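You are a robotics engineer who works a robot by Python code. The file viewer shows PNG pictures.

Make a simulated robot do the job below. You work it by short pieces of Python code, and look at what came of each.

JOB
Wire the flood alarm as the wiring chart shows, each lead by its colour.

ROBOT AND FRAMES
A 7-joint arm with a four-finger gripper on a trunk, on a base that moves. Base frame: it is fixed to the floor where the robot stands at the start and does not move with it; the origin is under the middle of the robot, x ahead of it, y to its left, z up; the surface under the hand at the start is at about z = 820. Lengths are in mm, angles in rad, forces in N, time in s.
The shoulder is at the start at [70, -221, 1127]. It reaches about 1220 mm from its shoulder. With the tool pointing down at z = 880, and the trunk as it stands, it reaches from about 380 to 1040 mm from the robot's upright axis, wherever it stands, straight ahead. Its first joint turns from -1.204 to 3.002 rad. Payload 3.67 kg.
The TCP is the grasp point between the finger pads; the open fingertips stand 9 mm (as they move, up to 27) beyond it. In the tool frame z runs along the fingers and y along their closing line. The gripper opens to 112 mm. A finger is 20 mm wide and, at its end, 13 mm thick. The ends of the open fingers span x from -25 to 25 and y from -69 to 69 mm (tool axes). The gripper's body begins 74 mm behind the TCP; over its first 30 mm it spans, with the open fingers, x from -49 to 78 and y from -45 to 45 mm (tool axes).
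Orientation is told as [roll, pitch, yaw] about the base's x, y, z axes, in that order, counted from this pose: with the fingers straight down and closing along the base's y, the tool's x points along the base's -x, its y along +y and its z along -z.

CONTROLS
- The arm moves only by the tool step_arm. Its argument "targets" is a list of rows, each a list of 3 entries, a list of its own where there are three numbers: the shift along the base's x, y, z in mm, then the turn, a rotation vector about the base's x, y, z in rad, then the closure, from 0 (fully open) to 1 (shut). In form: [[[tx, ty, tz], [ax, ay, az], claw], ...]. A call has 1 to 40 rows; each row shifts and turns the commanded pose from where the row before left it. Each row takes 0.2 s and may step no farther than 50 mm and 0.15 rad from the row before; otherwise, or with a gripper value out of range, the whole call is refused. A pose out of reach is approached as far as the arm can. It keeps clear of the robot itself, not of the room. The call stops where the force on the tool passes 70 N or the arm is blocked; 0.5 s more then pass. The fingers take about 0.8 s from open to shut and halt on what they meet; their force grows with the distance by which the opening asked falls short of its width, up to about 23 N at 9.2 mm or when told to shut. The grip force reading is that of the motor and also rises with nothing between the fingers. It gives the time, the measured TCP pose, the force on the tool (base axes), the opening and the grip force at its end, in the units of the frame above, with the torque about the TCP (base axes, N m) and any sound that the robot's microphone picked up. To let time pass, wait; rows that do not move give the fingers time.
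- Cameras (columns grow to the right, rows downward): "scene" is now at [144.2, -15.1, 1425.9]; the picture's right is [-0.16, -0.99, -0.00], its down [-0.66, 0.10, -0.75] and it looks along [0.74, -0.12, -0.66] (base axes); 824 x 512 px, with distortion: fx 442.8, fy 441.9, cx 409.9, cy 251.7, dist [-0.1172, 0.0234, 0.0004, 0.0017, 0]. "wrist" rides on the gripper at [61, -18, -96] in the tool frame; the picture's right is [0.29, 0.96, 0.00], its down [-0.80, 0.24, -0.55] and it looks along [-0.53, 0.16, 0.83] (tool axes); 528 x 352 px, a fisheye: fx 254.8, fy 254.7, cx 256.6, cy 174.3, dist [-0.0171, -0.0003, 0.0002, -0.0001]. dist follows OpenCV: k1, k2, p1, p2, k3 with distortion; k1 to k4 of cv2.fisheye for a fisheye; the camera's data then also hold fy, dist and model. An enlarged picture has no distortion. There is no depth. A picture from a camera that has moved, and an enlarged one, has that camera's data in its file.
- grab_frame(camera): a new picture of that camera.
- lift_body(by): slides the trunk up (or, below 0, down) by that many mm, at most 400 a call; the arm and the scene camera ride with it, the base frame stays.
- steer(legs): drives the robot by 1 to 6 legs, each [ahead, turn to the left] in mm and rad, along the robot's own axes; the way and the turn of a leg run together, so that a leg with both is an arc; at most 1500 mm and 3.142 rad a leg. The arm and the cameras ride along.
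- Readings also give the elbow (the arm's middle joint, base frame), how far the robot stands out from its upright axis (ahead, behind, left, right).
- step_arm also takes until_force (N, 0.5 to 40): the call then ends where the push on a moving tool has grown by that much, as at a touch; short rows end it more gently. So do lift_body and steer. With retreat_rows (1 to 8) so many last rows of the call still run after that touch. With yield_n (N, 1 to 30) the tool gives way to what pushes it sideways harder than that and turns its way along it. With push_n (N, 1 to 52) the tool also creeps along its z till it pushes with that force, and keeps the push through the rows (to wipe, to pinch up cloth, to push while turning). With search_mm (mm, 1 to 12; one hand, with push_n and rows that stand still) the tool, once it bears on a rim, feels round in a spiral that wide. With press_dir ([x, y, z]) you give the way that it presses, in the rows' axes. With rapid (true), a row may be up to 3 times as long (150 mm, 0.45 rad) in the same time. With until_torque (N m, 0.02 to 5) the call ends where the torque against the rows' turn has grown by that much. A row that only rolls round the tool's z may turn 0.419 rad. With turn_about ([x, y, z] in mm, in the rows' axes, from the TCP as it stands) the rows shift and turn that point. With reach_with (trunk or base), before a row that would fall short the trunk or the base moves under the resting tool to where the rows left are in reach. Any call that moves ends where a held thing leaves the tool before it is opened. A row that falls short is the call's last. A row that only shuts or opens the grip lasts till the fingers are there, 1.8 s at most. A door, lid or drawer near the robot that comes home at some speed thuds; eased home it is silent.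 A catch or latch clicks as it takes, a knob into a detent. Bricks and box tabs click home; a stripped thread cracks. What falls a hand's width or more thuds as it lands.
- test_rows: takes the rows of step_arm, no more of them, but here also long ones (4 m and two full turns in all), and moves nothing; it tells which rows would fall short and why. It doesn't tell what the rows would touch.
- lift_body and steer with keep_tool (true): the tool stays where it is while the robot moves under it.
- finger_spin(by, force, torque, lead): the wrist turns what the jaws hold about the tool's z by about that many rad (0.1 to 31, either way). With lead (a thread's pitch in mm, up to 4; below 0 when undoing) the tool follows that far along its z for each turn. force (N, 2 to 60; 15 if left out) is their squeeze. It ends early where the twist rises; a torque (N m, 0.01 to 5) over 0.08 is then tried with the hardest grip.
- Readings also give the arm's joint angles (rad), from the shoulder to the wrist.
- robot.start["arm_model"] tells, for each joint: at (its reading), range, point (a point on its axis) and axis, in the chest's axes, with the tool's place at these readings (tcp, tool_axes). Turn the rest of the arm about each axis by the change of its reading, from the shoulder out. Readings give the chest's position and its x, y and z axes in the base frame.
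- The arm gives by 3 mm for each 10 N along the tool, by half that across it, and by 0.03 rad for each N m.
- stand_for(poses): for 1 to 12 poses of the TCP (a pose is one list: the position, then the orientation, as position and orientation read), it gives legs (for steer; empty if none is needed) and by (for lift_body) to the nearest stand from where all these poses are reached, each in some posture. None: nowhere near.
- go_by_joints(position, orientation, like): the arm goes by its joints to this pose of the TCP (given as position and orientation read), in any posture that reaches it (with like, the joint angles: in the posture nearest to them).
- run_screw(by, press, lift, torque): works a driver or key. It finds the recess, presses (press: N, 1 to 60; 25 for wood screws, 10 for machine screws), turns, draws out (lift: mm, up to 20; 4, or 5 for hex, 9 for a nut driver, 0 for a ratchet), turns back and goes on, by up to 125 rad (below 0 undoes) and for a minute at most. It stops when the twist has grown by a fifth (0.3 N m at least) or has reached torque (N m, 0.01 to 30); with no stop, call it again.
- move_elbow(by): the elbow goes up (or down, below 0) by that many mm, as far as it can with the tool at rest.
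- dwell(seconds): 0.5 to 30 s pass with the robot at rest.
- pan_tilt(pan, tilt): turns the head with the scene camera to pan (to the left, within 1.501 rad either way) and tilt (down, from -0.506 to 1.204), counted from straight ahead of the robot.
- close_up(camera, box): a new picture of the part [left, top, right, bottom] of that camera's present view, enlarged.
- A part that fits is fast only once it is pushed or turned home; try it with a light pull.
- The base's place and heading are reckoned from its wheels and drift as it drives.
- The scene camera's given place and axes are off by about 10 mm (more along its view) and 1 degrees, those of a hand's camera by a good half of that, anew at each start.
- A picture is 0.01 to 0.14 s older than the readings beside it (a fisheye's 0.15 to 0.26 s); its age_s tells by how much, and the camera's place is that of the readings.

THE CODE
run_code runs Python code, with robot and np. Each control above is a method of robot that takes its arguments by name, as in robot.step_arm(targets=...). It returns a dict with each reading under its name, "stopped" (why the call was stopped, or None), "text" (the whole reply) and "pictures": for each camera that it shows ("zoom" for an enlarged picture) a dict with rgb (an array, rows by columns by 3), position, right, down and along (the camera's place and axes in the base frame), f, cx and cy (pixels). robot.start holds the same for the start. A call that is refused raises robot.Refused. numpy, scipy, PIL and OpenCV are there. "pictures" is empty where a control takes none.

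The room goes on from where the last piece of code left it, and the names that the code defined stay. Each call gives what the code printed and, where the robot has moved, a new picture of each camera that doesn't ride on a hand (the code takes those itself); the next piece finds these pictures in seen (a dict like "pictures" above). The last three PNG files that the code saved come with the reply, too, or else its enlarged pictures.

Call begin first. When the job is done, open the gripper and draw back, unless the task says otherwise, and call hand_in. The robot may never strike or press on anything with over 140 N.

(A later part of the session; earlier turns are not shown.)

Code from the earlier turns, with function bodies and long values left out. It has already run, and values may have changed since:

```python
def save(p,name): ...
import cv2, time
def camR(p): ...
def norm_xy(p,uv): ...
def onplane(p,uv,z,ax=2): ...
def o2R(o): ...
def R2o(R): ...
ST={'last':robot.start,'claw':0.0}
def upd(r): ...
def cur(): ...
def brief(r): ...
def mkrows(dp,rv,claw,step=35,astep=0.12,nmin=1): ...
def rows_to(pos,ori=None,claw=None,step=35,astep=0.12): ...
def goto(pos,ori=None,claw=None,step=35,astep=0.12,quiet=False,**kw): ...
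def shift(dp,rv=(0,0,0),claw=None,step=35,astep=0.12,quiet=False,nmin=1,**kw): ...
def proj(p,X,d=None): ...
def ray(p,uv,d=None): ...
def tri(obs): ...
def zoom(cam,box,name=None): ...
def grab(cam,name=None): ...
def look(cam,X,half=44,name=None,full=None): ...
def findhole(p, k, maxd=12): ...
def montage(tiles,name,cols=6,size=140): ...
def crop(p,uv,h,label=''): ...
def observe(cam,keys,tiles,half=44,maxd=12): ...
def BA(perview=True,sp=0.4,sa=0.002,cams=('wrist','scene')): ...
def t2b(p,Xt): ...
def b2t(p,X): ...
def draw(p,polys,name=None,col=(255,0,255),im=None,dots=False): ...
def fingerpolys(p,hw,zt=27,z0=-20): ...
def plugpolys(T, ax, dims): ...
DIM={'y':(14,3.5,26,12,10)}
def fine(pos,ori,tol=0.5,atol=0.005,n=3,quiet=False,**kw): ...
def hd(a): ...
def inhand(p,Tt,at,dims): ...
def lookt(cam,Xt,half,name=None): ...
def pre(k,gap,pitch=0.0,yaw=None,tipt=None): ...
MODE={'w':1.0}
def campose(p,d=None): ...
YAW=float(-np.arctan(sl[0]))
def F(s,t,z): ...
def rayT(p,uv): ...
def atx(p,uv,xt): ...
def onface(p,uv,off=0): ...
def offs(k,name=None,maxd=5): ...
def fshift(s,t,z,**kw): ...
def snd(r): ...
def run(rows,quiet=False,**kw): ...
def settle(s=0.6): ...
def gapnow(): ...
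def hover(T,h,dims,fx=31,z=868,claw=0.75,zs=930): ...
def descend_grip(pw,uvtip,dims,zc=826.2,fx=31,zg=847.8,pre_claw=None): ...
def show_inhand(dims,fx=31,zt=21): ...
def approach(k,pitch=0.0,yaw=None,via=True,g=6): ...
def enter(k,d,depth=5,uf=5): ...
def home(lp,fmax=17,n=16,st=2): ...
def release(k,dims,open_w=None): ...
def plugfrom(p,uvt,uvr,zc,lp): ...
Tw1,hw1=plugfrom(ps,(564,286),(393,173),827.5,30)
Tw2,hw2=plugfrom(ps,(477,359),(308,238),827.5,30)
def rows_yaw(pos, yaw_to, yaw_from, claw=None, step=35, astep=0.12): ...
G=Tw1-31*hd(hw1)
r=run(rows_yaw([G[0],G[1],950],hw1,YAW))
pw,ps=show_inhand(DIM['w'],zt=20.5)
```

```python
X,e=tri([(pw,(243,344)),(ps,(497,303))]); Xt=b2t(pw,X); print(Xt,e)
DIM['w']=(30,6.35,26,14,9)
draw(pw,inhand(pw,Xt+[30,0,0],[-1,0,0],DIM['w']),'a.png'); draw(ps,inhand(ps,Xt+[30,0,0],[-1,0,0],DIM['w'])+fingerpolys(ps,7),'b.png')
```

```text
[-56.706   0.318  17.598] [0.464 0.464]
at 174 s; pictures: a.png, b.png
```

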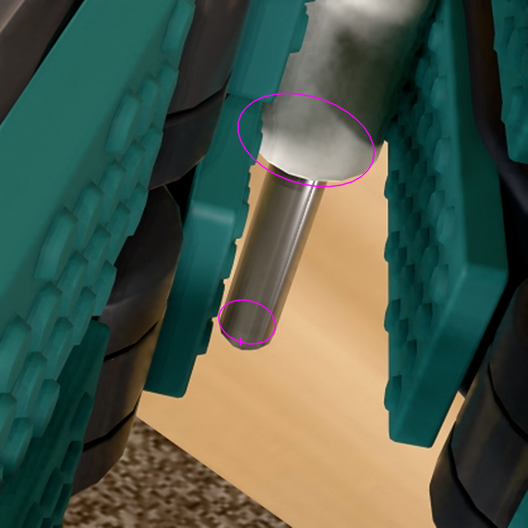

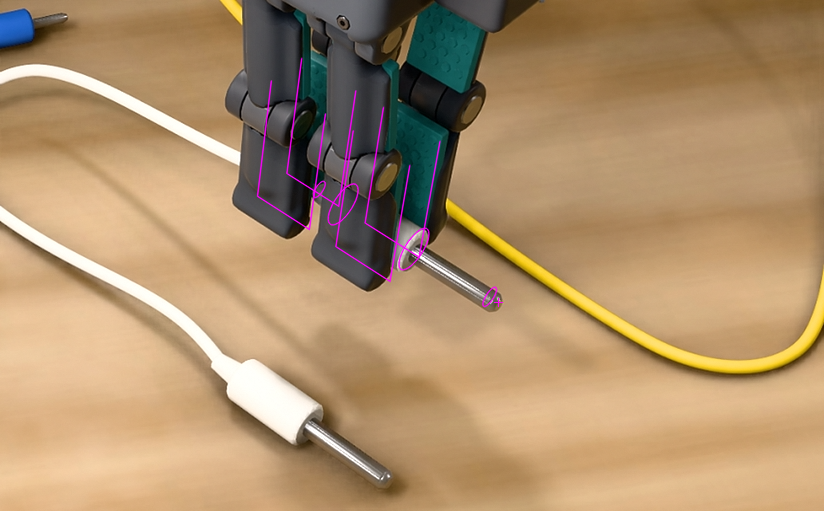

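```python
shift([0,0,-36],step=12,quiet=True); r=shift([0,0,-8],step=2,until_force=3)
shift([0,0,0],claw=0.8,nmin=3)
shift(-4.2*hd(hw1)+[0,0,0.6]); settle()
pw0=lookt('wrist',[-46,1,20],44,'c.png')
shift([0,0,0],claw=0.85,nmin=2,quiet=True); shift([0,0,0],claw=1,nmin=3); settle()
shift([0,0,44],step=12); settle()
p0,_=cur(); run(rows_yaw(p0+[5,-5,5],-1.9,hw1,astep=0.1)); settle()
pw,ps=show_inhand(DIM['w'],zt=20)
```

```text
t 175.9 pos [ 684.6 -227.1  848.1] ori [-0.002  0.002 -2.517] F [ 0.  -0.7 -0.3] M [ 0.    0.   -0.03] w 14.0 gf 22.8 stop None
t 176.8 pos [ 684.2 -226.7  848. ] ori [-0.002  0.002 -2.517] F [ 0.4 -0.2 -0.4] M [-0.01 -0.02  0.  ] w 21.9 gf 0.0 stop None
t 177.5 pos [ 686.9 -224.8  849.3] ori [-0.002  0.002 -2.517] F [ 1.   0.  -0.4] M [ 0.01 -0.03 -0.01] w 21.9 gf 0.0 stop None
t 180.0 pos [ 687.4 -224.   847.9] ori [-0.004  0.002 -2.517] F [0.1 0.5 0.4] M [-0.01  0.01 -0.02] w 14.3 gf 23.1 stop None
t 181.9 pos [ 687.5 -225.4  891.6] ori [-0.004  0.    -2.517] F [-0.2  0.  -0.4] M [-0.04  0.03  0.02] w 14.3 gf 22.9 stop None
t 184.4 pos [ 691.4 -230.4  897.4] ori [-0.002  0.    -1.9  ] F [-0.1  0.1 -0.2] M [-0.01  0.02  0.  ] w 14.3 gf 22.2 stop None
at 185 s; pictures: scene, c.png, a.png, b.png
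```

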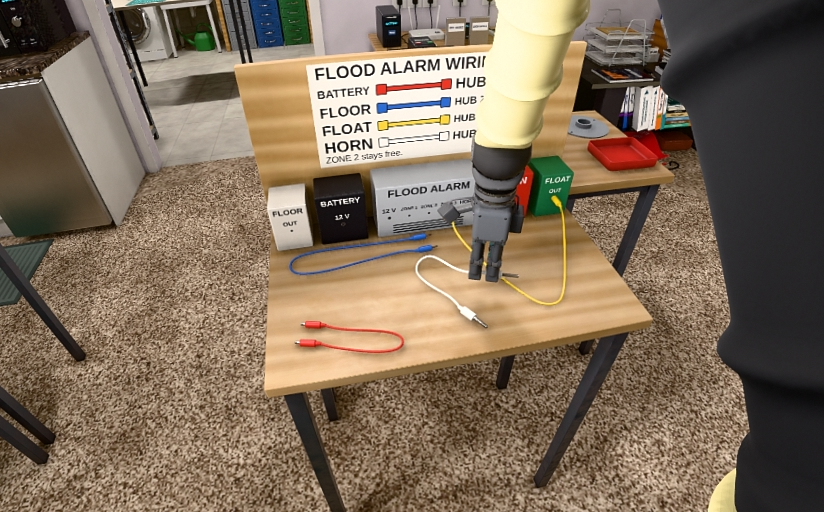

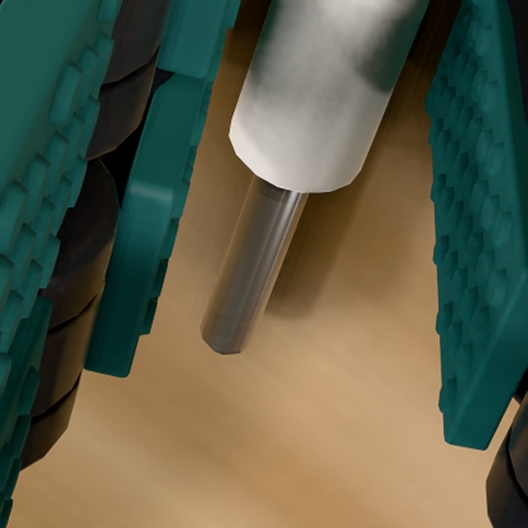

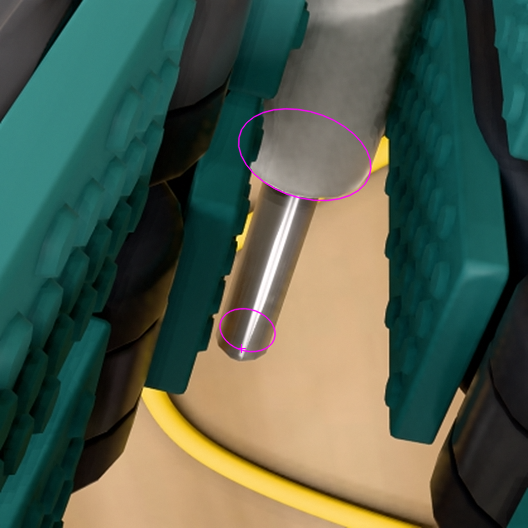

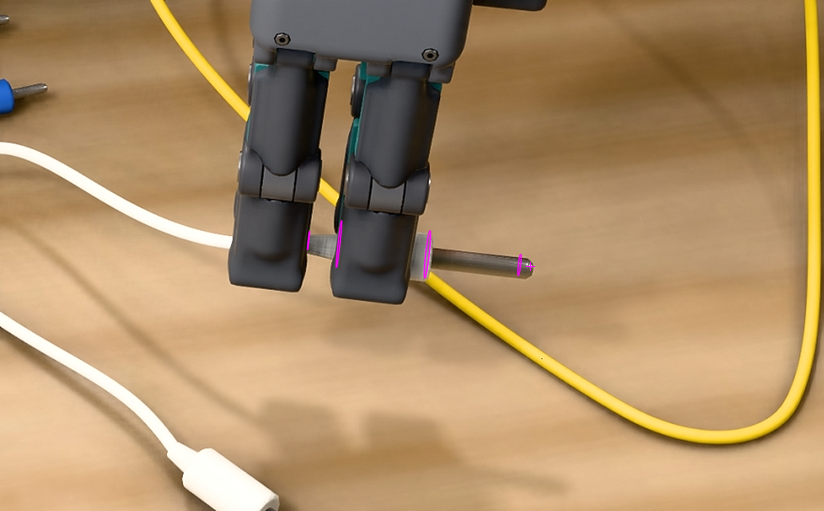

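```python
def cropz(p,uv,hw,hh,s,name,polys=()):
    im=np.asarray(p['rgb']).astype(np.uint8); x0=int(uv[0]-hw); y0=int(uv[1]-hh)
    q={a:b for a,b in p.items()}; q['rgb']=cv2.resize(im[y0:y0+2*hh,x0:x0+2*hw],None,fx=s,fy=s,interpolation=cv2.INTER_CUBIC)
    q['f']=p['f']*s; q['cx']=(p['cx']-x0+0.5)*s-0.5; q['cy']=(p['cy']-y0+0.5)*s-0.5
    draw(q,polys(q) if callable(polys) else polys,name); return q
q=cropz(ps,(470,260),80,40,6,'a.png',lambda q:[t2b(q,[[-20,1,20],[-70,1,20]])])
```

```text
at 185 s; pictures: a.png
```

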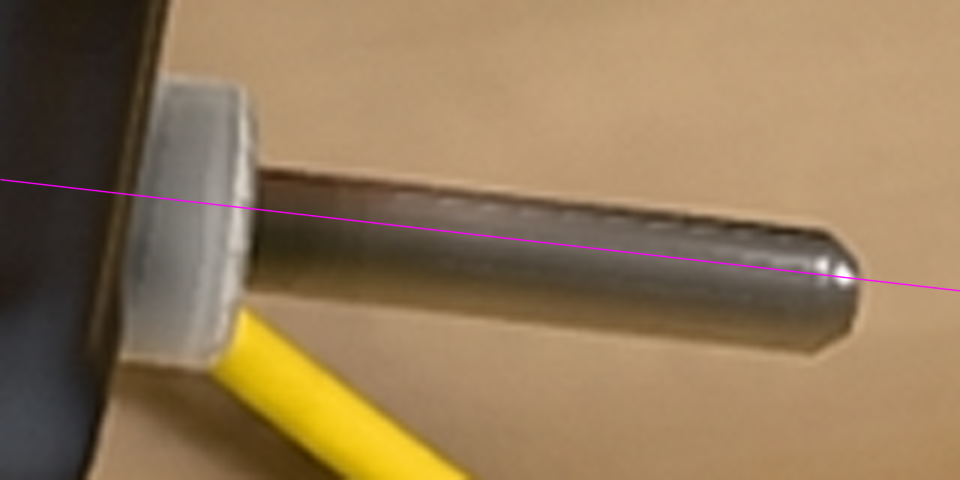

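```python
X,e=tri([(pw,(239,355)),(ps,(533,268.5))]); Xt=b2t(pw,X); print(Xt,e)
TIP=atx(pw,(239,355),-61.5); print(TIP)
pos,ori=pre('hh',45)
run(rows_yaw([725,-245,905],-0.9,-1.9,step=15,astep=0.08)); grab('scene','c.png')
run(rows_yaw(pos+[0,0,12],YAW,-0.9,step=15,astep=0.08)); settle()
d=approach('hh',via=False); lookt('scene',[-30,0,21],68,'b.png')
```

```text
[-62.179   0.86   20.438] [0.353 0.353]
[-61.5     0.941  19.405]
t 191.8 pos [ 725.9 -243.5  905.2] ori [-0.006  0.005 -0.902] F [ 0.6 -0.3  0.2] M [0.   0.03 0.01] w 14.3 gf 23.2 stop None
t 194.9 pos [ 787.9 -259.3  902.2] ori [-0.002 -0.002  0.044] F [ 0.1 -0.5 -0.5] M [-0.01 -0.03 -0.01] w 14.3 gf 23.2 stop None
gap,left,up [14.06  -1.948  2.478]  hole vs map -0.7100596323519098 0.508398380235235 dia 7.36
gap,left,up [ 6.741  0.678 -0.839]  hole vs map 0.06163020768603937 0.6911795144200141 dia 7.36
t 199.0 pos [ 826.9 -257.4  891.5] ori [-0.002  0.004  0.052] F [ 0.5 -0.5 -0.3] M [ 0.    0.   -0.01] w 14.3 gf 23.1 stop None
at 199 s; pictures: scene, c.png, a.png, b.png
```

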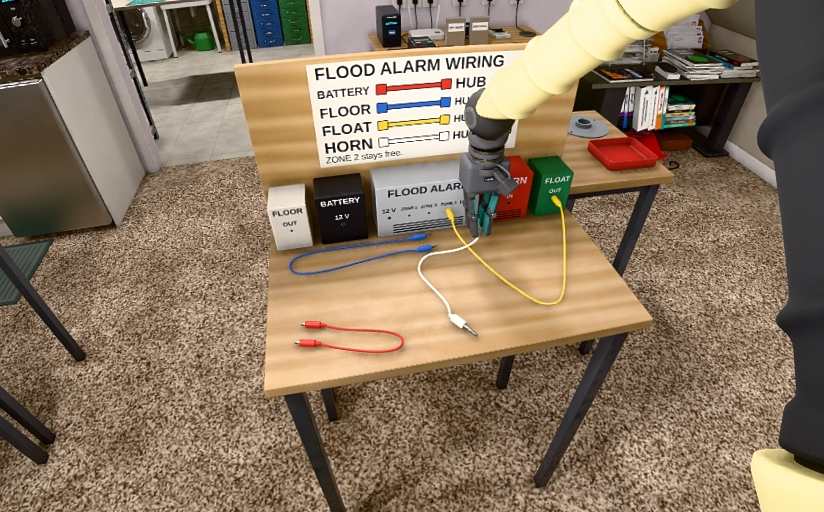

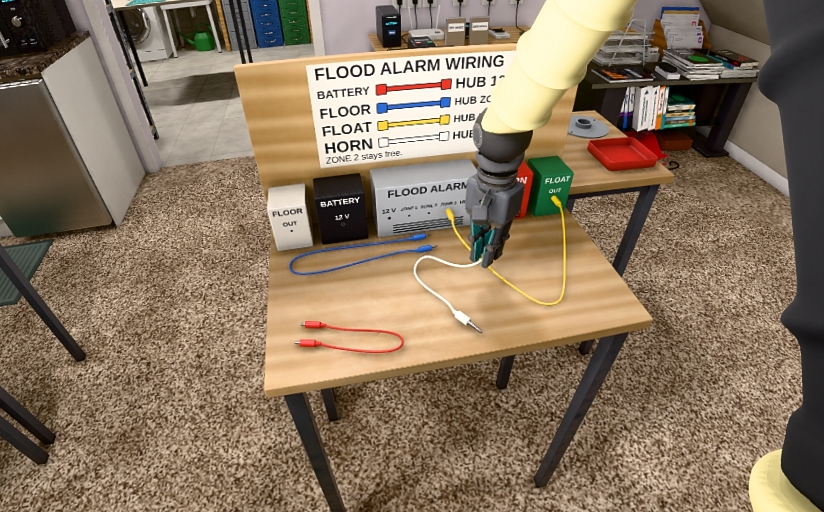

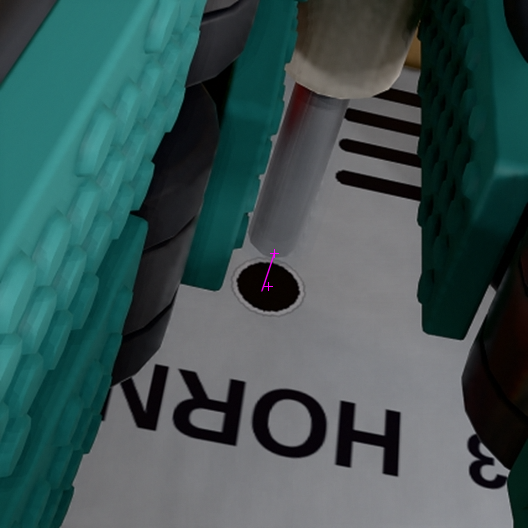

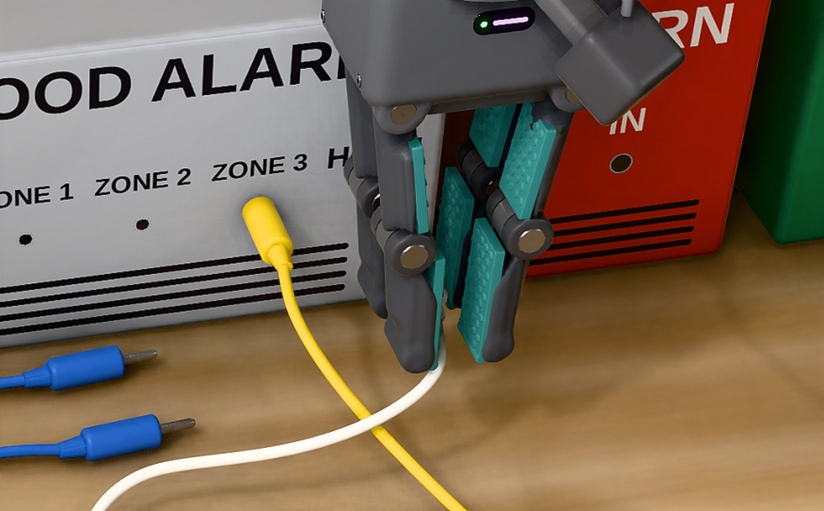

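```python
p=enter('hh',np.array([d[0],0.85,-0.3]),depth=7)
```

```text
t 203.1 pos [ 840.2 -256.3  891.8] ori [0.    0.002 0.053] F [-1.3  1.1  0.1] M [ 0.06 -0.03  0.06] w 14.3 gf 22.6 stop None
gap -6.73 [-1.22, 1.68, 0.84]
at 204 s; pictures: scene, a.png
```

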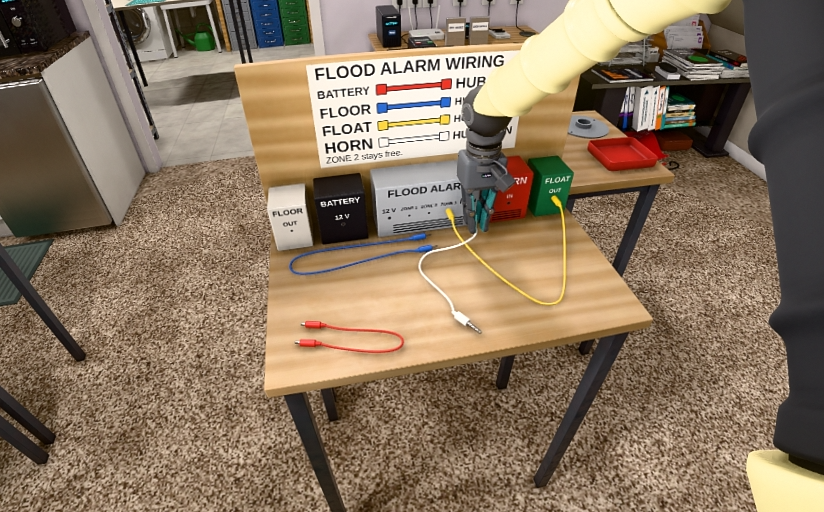

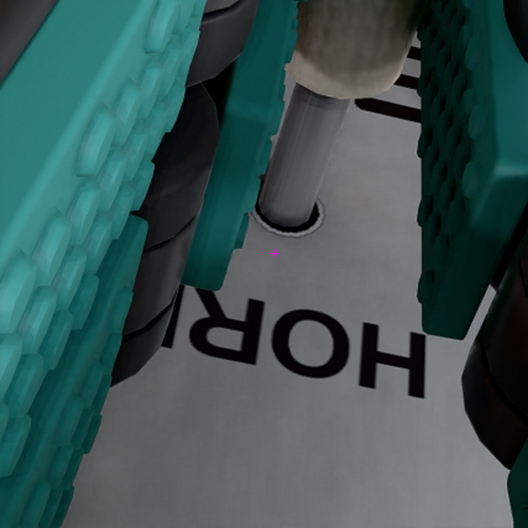

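```python
print(home(30,n=20)); p=lookt('wrist',[-40,1,20],44,'a.png')
```

```text
-7.93 [-1.99  2.08  3.29] My -0.07 
-12.06 [-3.15  0.91  1.35] My -0.02 
-12.88 [-2.52  0.49  1.05] My 0.01 
-13.94 [-2.55  0.63  0.39] My -0.02 
-18.8 [-2.95  2.01  0.4 ] My 0.0 
-17.15 [-5.54  0.38  0.79] My 0.06 
-19.55 [-10.49   0.14   0.48] My 0.2 
-20.61 [-8.7  -0.23  0.44] My 0.18 
-22.21 [-8.62  0.3   1.33] My 0.11 
-24.98 [-8.79 -0.59  1.42] My 0.11 
-25.89 [-8.76 -0.51  1.5 ] My 0.08 
  SOUND: ['heard: snap']
-27.58 [-9.25 -0.34 -0.49] My 0.21 
-30.2 [-11.74   0.07  -0.79] My 0.22 
-30.29 [-19.06   0.69   1.65] My 0.3 
True
at 226 s; pictures: scene, a.png
```

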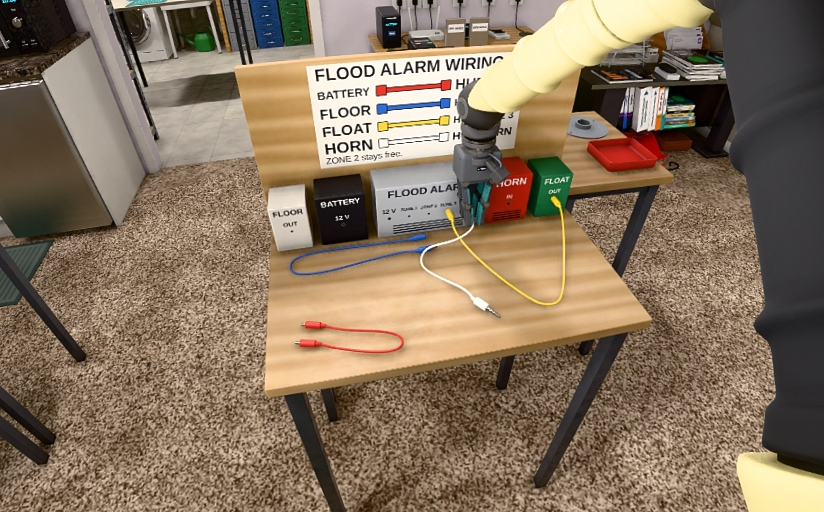

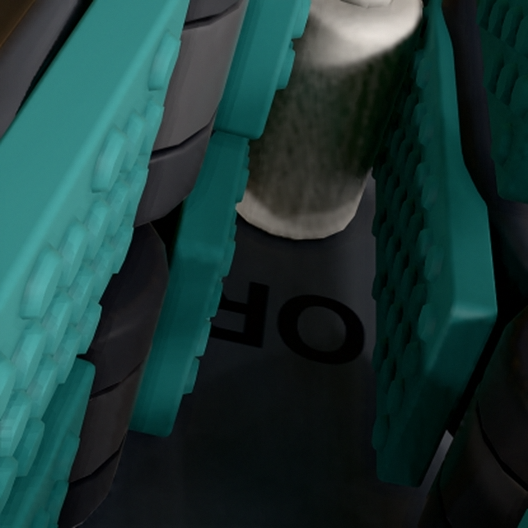

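```python
release('hh',DIM['w'],22); settle(1.5)
ps=look('scene',[660,-230,826],68,'c.png')
```

```text
-30.3 [-14.05, -0.18, 1.15]
-30.32 [-7.93, 0.78, 0.47]
-30.31 [-4.08, 0.91, -1.09]
-30.24 [-1.05, 0.92, -1.72]
-30.24 [2.45, 0.88, -2.03]
-30.25 [-0.48, 1.32, -1.7]
t 236.6 pos [ 864.2 -255.3  892.1] ori [0.002 0.008 0.054] F [-0.5  0.  -0.5] M [ 0.   -0.02 -0.01] w 21.8 gf 0.1 stop None
t 238.3 pos [ 852.  -257.4  938.5] ori [0.002 0.008 0.054] F [0.1 0.5 0.5] M [0.   0.   0.05] w 21.8 gf 0.1 stop None
t 239.1 pos [ 810.1 -255.4  976.7] ori [-0.002 -0.007  0.045] F [ 0.3 -0.2  0.3] M [ 0.02  0.04 -0.01] w 55.9 gf 0.0 stop None
at 242 s; pictures: scene, a.png, b.png, c.png
```

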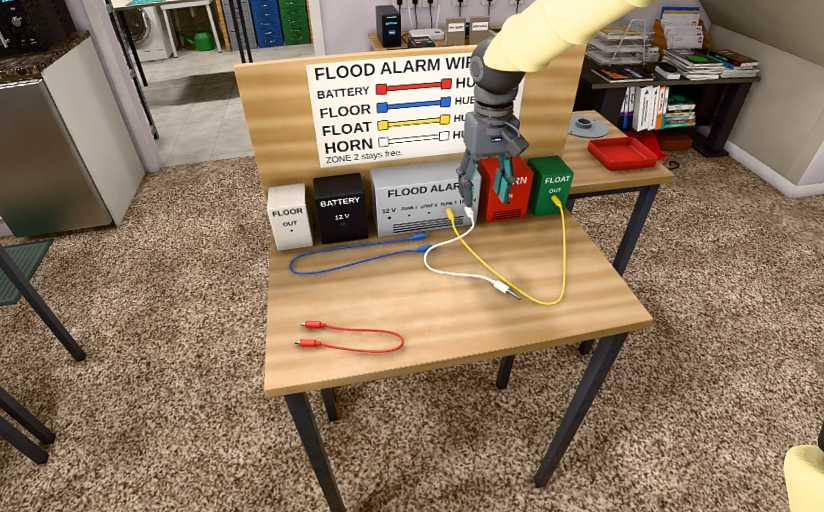

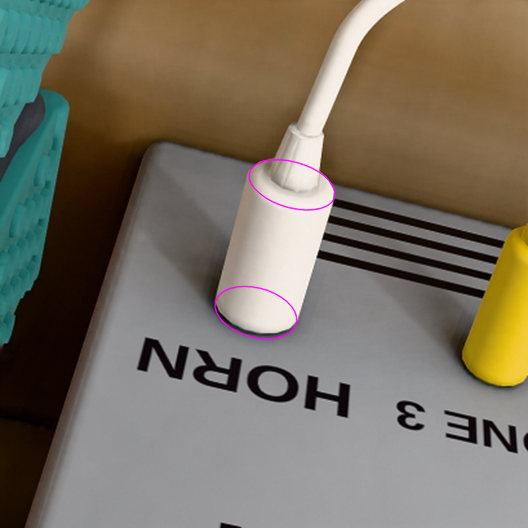

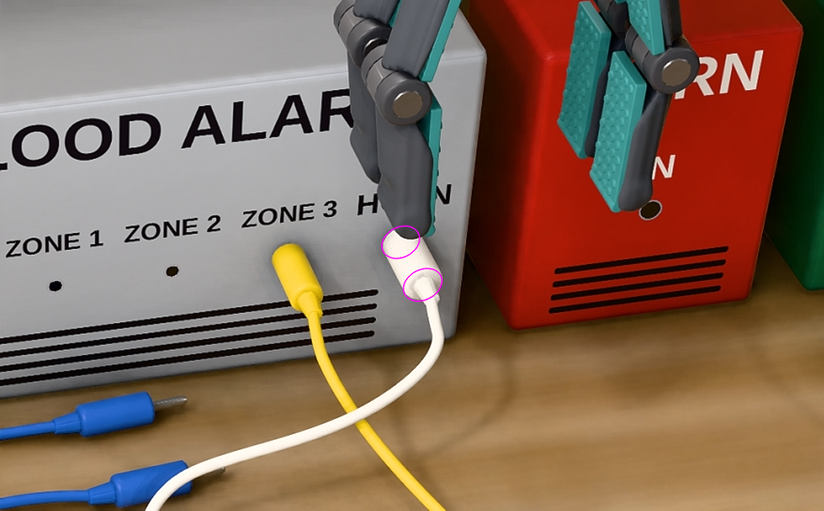

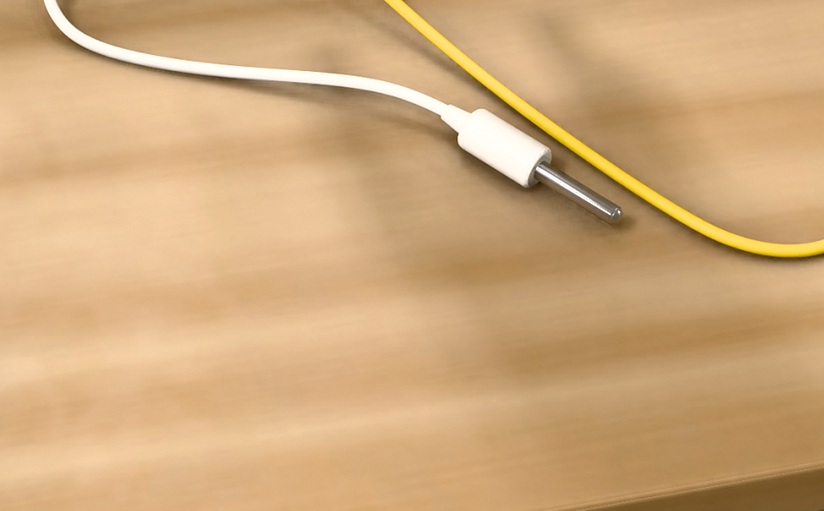

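```python
Tw2,hw2=plugfrom(ps,(618,215),(445,111),827.5,30)
yc=[onplane(ps,uv,822) for uv in [(440,40),(500,92),(560,135),(620,176),(680,215)]]
print([np.round([(c-Tw2)@hd(hw2),(c-Tw2)@hd(hw2+np.pi/2)],1) for c in yc])
goto([750,-250,980],[0,0,YAW],claw=0.75)
G=Tw2-31*hd(hw2)
rows=rows_yaw([G[0],G[1],950],hw2,YAW); print(robot.test_rows(targets=rows)['text'])
r=run(rows)
if not r['stopped']: pw,ps=hover(Tw2,hw2,DIM['w'],z=875)
```

```text
tip [ 663.131 -297.408  827.5  ] len 64.8 heading -2.494
[array([-58.6,  30.8]), array([-30. ,  24.3]), array([-4.8, 21.4]), array([19. , 19.4]), array([41.6, 18.1])]
t 246.1 pos [ 751.3 -248.8  982.1] ori [-0.001 -0.006  0.052] F [ 0.   0.  -0.6] M [ 0.01  0.05 -0.03] w 27.9 gf 0.1 stop None
every row is in reach
t 251.0 pos [ 712.3 -261.2  948.5] ori [-0.004  0.    -2.492] F [0.  0.8 0.7] M [ 0.02 -0.05 -0.02] w 27.9 gf 0.2 stop None
t 253.4 pos [ 711.9 -260.1  875.3] ori [-0.003  0.    -2.492] F [ 0.4 -0.1 -1. ] M [ 0.    0.   -0.01] w 27.9 gf 0.1 stop None
at 253 s; pictures: scene, a.png, b.png
```

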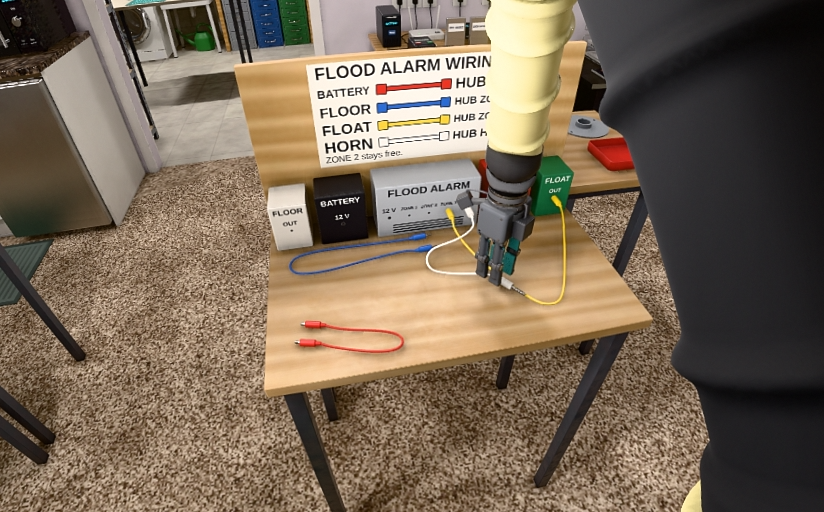

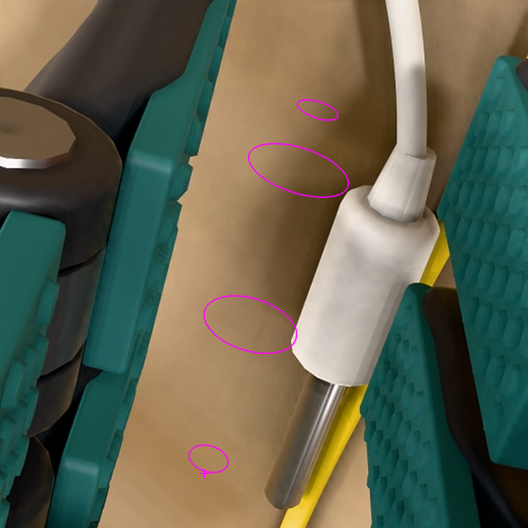

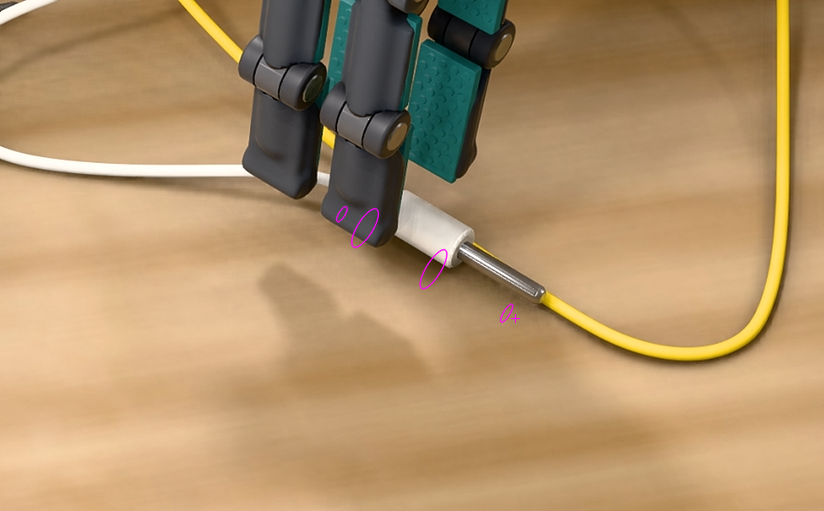

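```python
MODE['w']=0.5
Xa,e=tri([(pw,(282,503)),(ps,(541,297))]); print(Xa,e)
Tw2,hw2=plugfrom(pw,(282,503),(413,155),828,30); MODE['w']=1
Tw2=Xa-30*hd(hw2); Tw2[2]=827
settle(3)
pw,ps=hover(Tw2,hw2,DIM['w'],z=872,zs=875,claw=0.78)
```

```text
[ 669.958 -308.596  828.26 ] [0.631 0.631]
tip [ 669.688 -309.536  828.   ] len 64.8 heading -2.499
t 259.1 pos [ 719.4 -272.   871.2] ori [ 0.006 -0.002 -2.502] F [ 0.2 -0.4  0.3] M [-0.04  0.   -0.02] w 25.2 gf 0.1 stop None
at 259 s; pictures: scene, a.png, b.png
```

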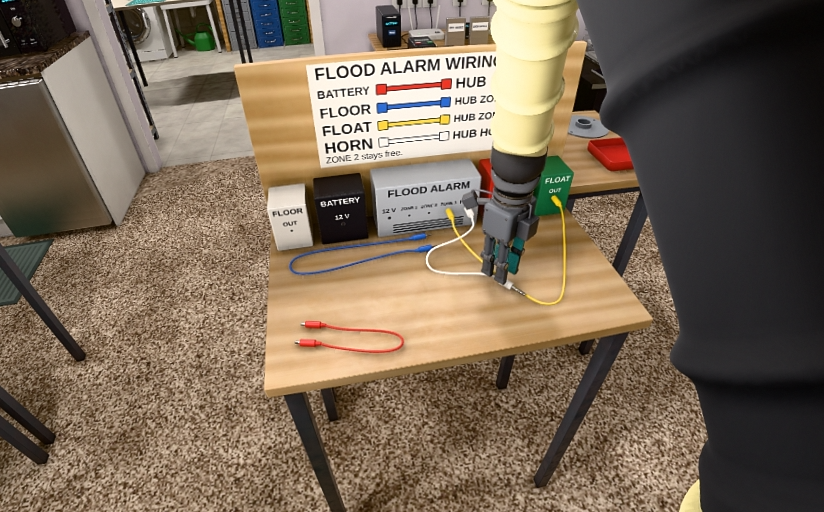

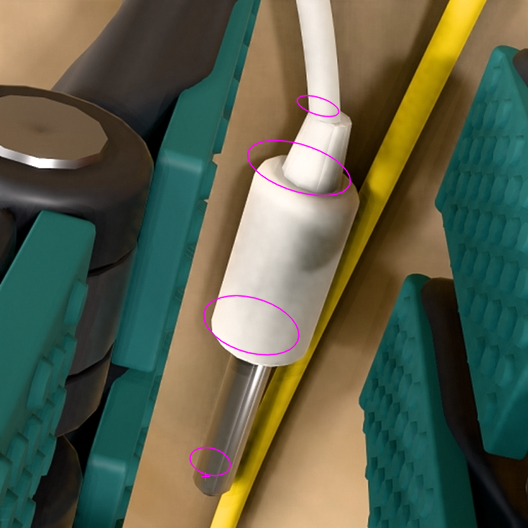

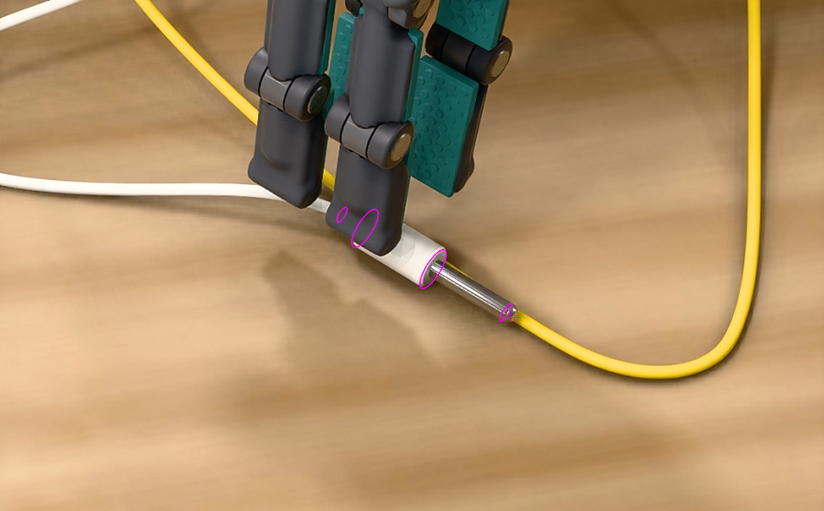

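```python
o,R=cur(); ty=R[:,1].copy(); ty[2]=0
shift(ty*0.5,quiet=True)
r=shift([0,0,852.3-o[2]],step=2,until_force=3); print(settle()['mean force'])
shift([0,0,0],claw=1-17/112,nmin=2); 
lookt('wrist',[-30,1,24],50,'c.png')
r=shift(-ty*24,step=3,until_force=5); settle()
pw=lookt('wrist',[-36,1,24],50); draw(pw,inhand(pw,[-31,1,24],[-1,0,0],DIM['w']),'a.png')
ps=lookt('scene',[-25,1,24],68); draw(ps,inhand(ps,[-31,1,24],[-1,0,0],DIM['w']),'b.png')
```

```text
t 261.6 pos [ 718.4 -272.8  852.4] ori [ 0.004 -0.002 -2.502] F [-1.   0.6  0. ] M [ 0.01 -0.03  0.03] w 25.2 gf 0.1 stop None
[-0.18, 0.01, 0.04]
t 263.0 pos [ 717.7 -271.2  852.9] ori [ 0.006 -0.002 -2.502] F [-0.8  0.2  0.6] M [ 0.02  0.   -0.02] w 17.2 gf 0.1 stop None
t 265.0 pos [ 704.5 -252.9  853.9] ori [ 0.006 -0.002 -2.502] F [-0.5 -0.4 -0.6] M [-0.01  0.03  0.01] w 17.2 gf 0.1 stop None
at 266 s; pictures: scene, c.png, a.png, b.png
```

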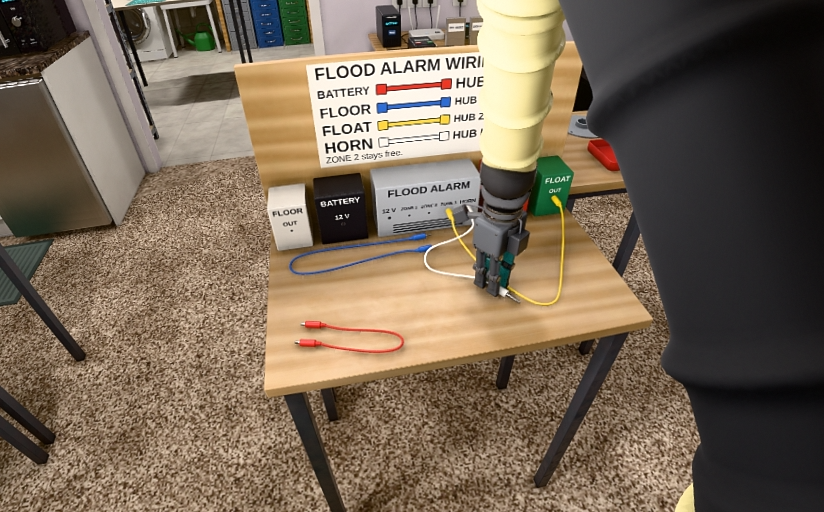

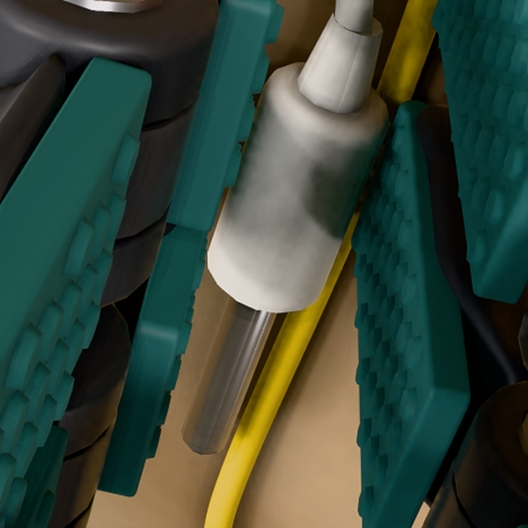

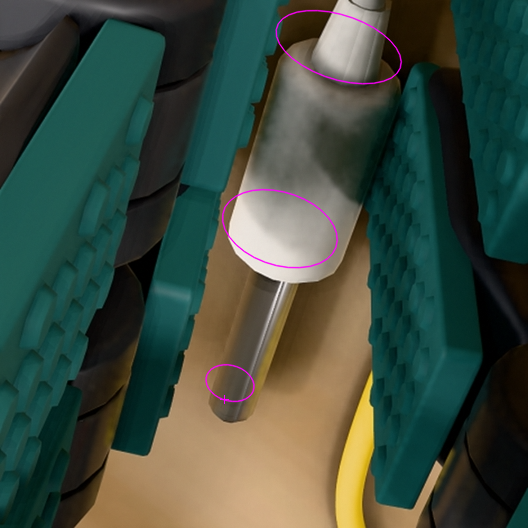

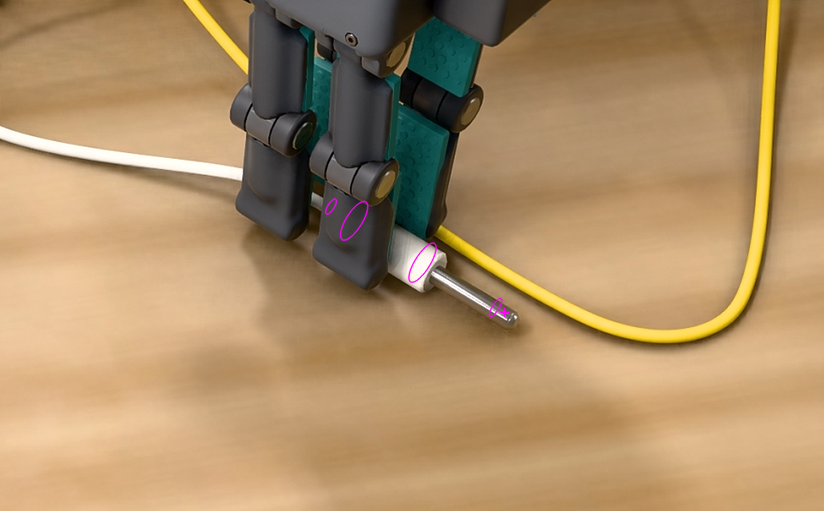

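```python
X,e=tri([(pw,(229,415)),(ps,(514,322))]); Xt=b2t(pw,X); print(Xt,e)
o,R=cur(); axh=-R[:,0].copy(); axh[2]=0
shift(-ty*4+axh*(-61.5-Xt[0]),step=3,quiet=True)
r=shift([0,0,848.2-o[2]],step=1.5,until_force=3); print(settle()['mean force'])
lookt('wrist',[-36,1,21],50,'c.png')
shift([0,0,0],claw=1,nmin=3); settle()
shift([0,0,46],step=12); settle()
p0,_=cur(); run(rows_yaw(p0+[5,-12,5],-1.95,hw2,astep=0.1)); settle()
pw,ps=show_inhand(DIM['w'],zt=20)
```

```text
[-64.858   1.969  25.601] [0.615 0.615]
t 267.6 pos [ 698.8 -251.2  846.8] ori [ 0.004 -0.002 -2.502] F [-0.3  0.4  0.9] M [ 0.01 -0.01  0.01] w 17.2 gf 0.0 stop None
[-0.19, -0.01, 0.0]
t 269.2 pos [ 699.  -251.5  846.6] ori [ 0.004 -0.002 -2.502] F [-1.3 -0.3 -0.1] M [ 0.02  0.01 -0.03] w 14.1 gf 22.3 stop None
t 271.0 pos [ 698.5 -251.7  894.1] ori [ 0.004 -0.002 -2.502] F [ 0.4 -0.2  0.7] M [-0.01 -0.02 -0.04] w 14.1 gf 22.5 stop None
t 273.2 pos [ 704.  -263.2  897.6] ori [ 0.    -0.002 -1.948] F [-0.9 -1.   0. ] M [0.03 0.   0.03] w 14.1 gf 23.1 stop None
at 274 s; pictures: scene, c.png, a.png, b.png
```

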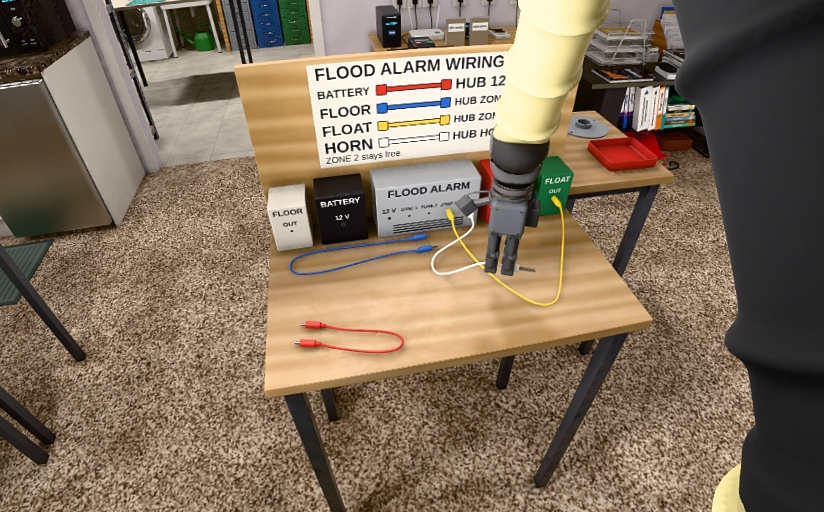

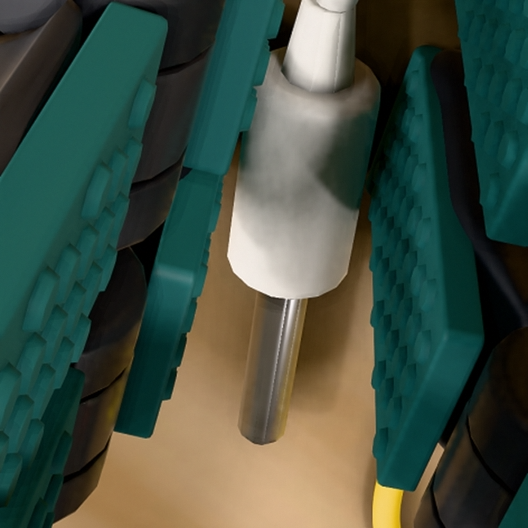

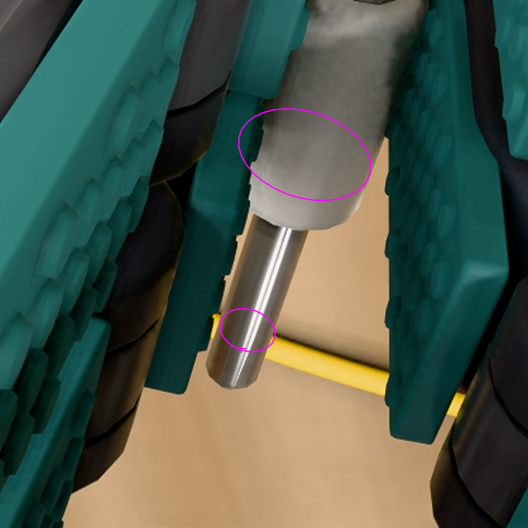

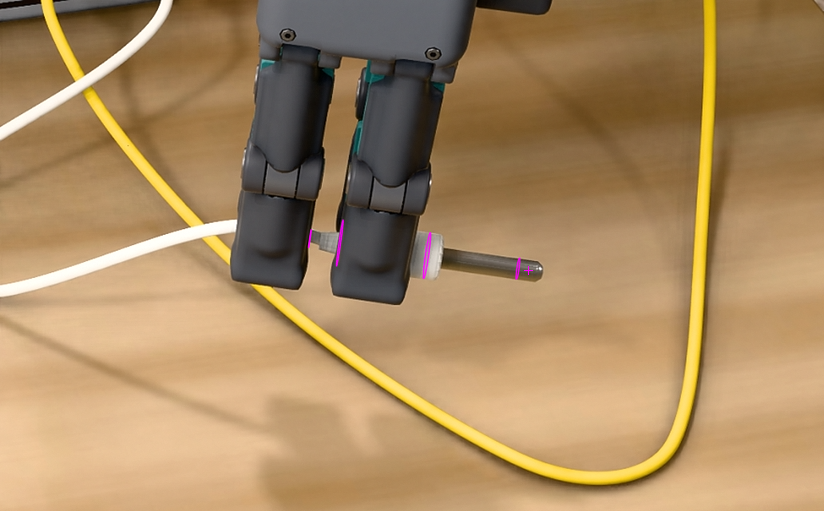

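```python
X,e=tri([(pw,(229,384)),(ps,(543,272))]); Xt=b2t(pw,X); print(Xt,e)
TIP=atx(pw,(229,384),Xt[0]+0.2); print(TIP)
q=cropz(ps,(480,262),80,40,6,'c.png',lambda q:[t2b(q,[[-20,1,20],[-70,1,20]])])
pos,ori=pre('horn',45)
run(rows_yaw([735,-315,905],-0.9,-1.95,step=15,astep=0.08))
run(rows_yaw(pos+[0,0,10],YAW,-0.9,step=15,astep=0.08)); settle()
d=approach('horn',via=False,g=7); lookt('scene',[-30,0,21],68,'b.png')
```

```text
[-65.484   0.52   19.058] [0.517 0.517]
[-65.284   0.735  18.292]
t 276.9 pos [ 735.2 -315.2  903.7] ori [ 0.001  0.002 -0.903] F [-0.5 -0.3 -1.6] M [-0.01  0.04 -0.02] w 14.1 gf 22.3 stop None
t 279.9 pos [ 788.1 -353.6  898.6] ori [ 0.005 -0.001  0.051] F [-0.1  0.   0.5] M [-0.01  0.   -0.03] w 14.3 gf 22.7 stop None
gap,left,up [15.252 -0.518 -1.736]  hole vs map -0.65572380798574 0.5376876577249732 dia 7.47
gap,left,up [6.401 0.104 0.597]  hole vs map -1.2609699762957416 1.37037378023183 dia 7.45
t 283.7 pos [ 827.9 -351.8  889.4] ori [-0.002 -0.001  0.049] F [ 0.5 -0.8  0.1] M [-0.01  0.    0.  ] w 14.3 gf 23.4 stop None
at 284 s; pictures: scene, c.png, a.png, b.png
```

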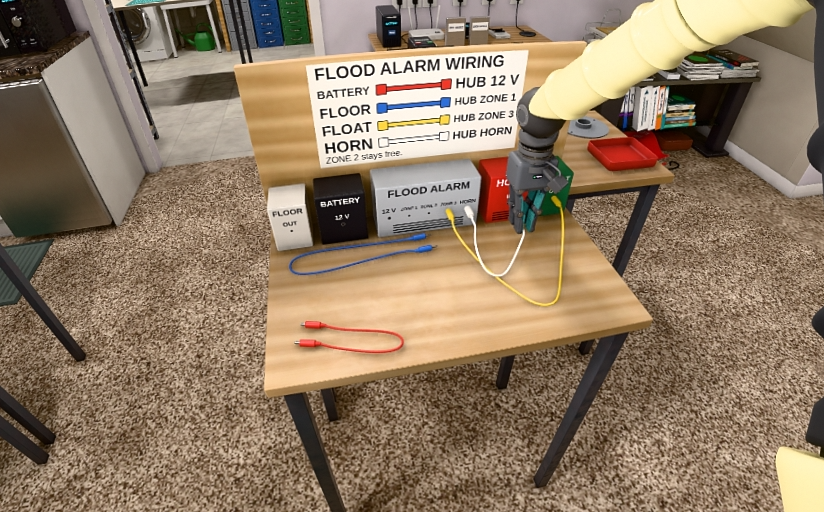

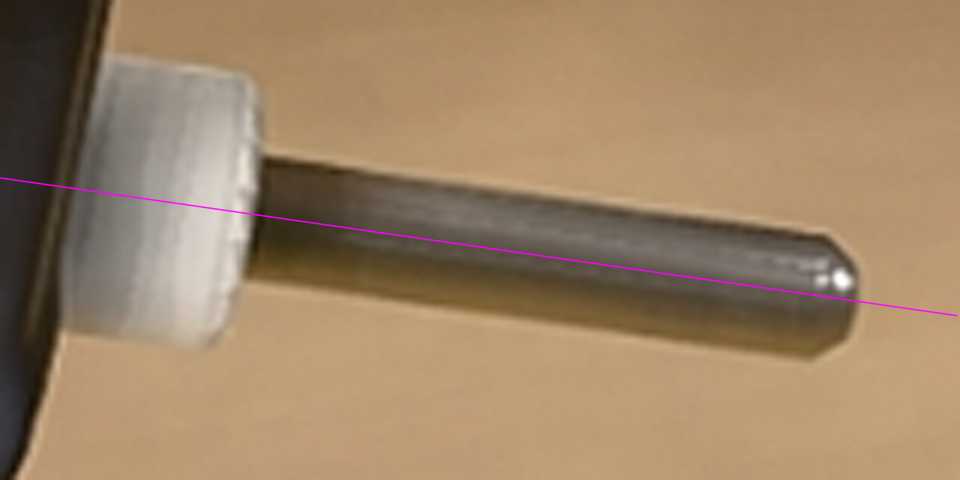

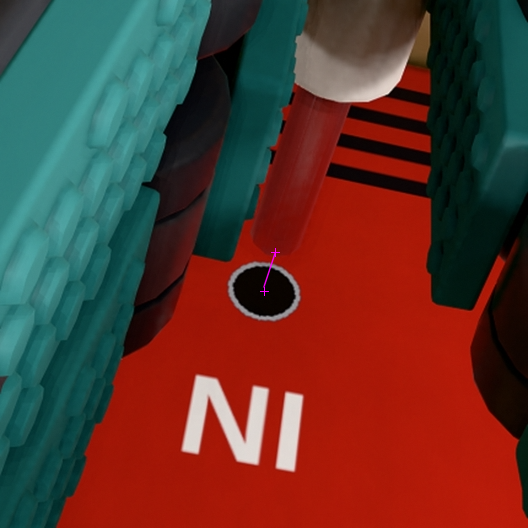

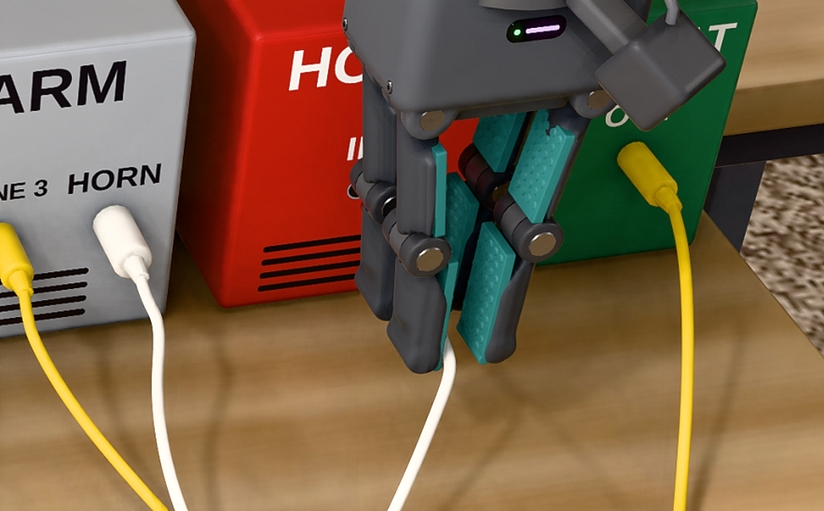

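```python
p=enter('horn',np.array([d[0],0.1,0.6]),depth=7); save(p,'c.png')
if gapnow()<-4.5 and not ST['last']['stopped'] and abs(ST['last']['mean force'][0])<4:
    print(home(30,n=20)); p=lookt('wrist',[-40,1,20],44,'a.png')
```

```text
t 287.7 pos [ 840.6 -349.2  888.4] ori [-0.002 -0.003  0.049] F [-1.3 -0.9  1.4] M [ 0.01 -0.08 -0.02] w 14.3 gf 23.1 stop None
gap -6.52 [-0.71, 0.16, 0.86]
-7.94 [-0.82  0.93  1.12] My -0.07 
-11.79 [-2.37  1.53  1.44] My -0.04 
-12.52 [-3.48  2.28  0.77] My -0.01 
-14.17 [-2.92  0.16  1.99] My -0.13 
-16.7 [-2.97  0.24  0.74] My 0.01 
-18.13 [-5.77  0.21  0.87] My 0.06 
-19.91 [-8.75  0.52  0.79] My 0.12 
-20.8 [-11.42  -0.35   1.27] My 0.11 
-24.2 [-9.03  1.35  0.84] My 0.12 
-26.26 [-8.92 -0.21  1.47] My 0.13 
-26.5 [-8.95  0.12  2.28] My 0.07 
  SOUND: ['heard: snap']
-28.53 [-8.73 -0.73  1.61] My 0.04 
-29.57 [-10.07  -0.48  -0.18] My 0.23 
-29.61 [-17.43  -0.36   0.29] My 0.21 
True
at 307 s; pictures: scene, c.png, a.png
```

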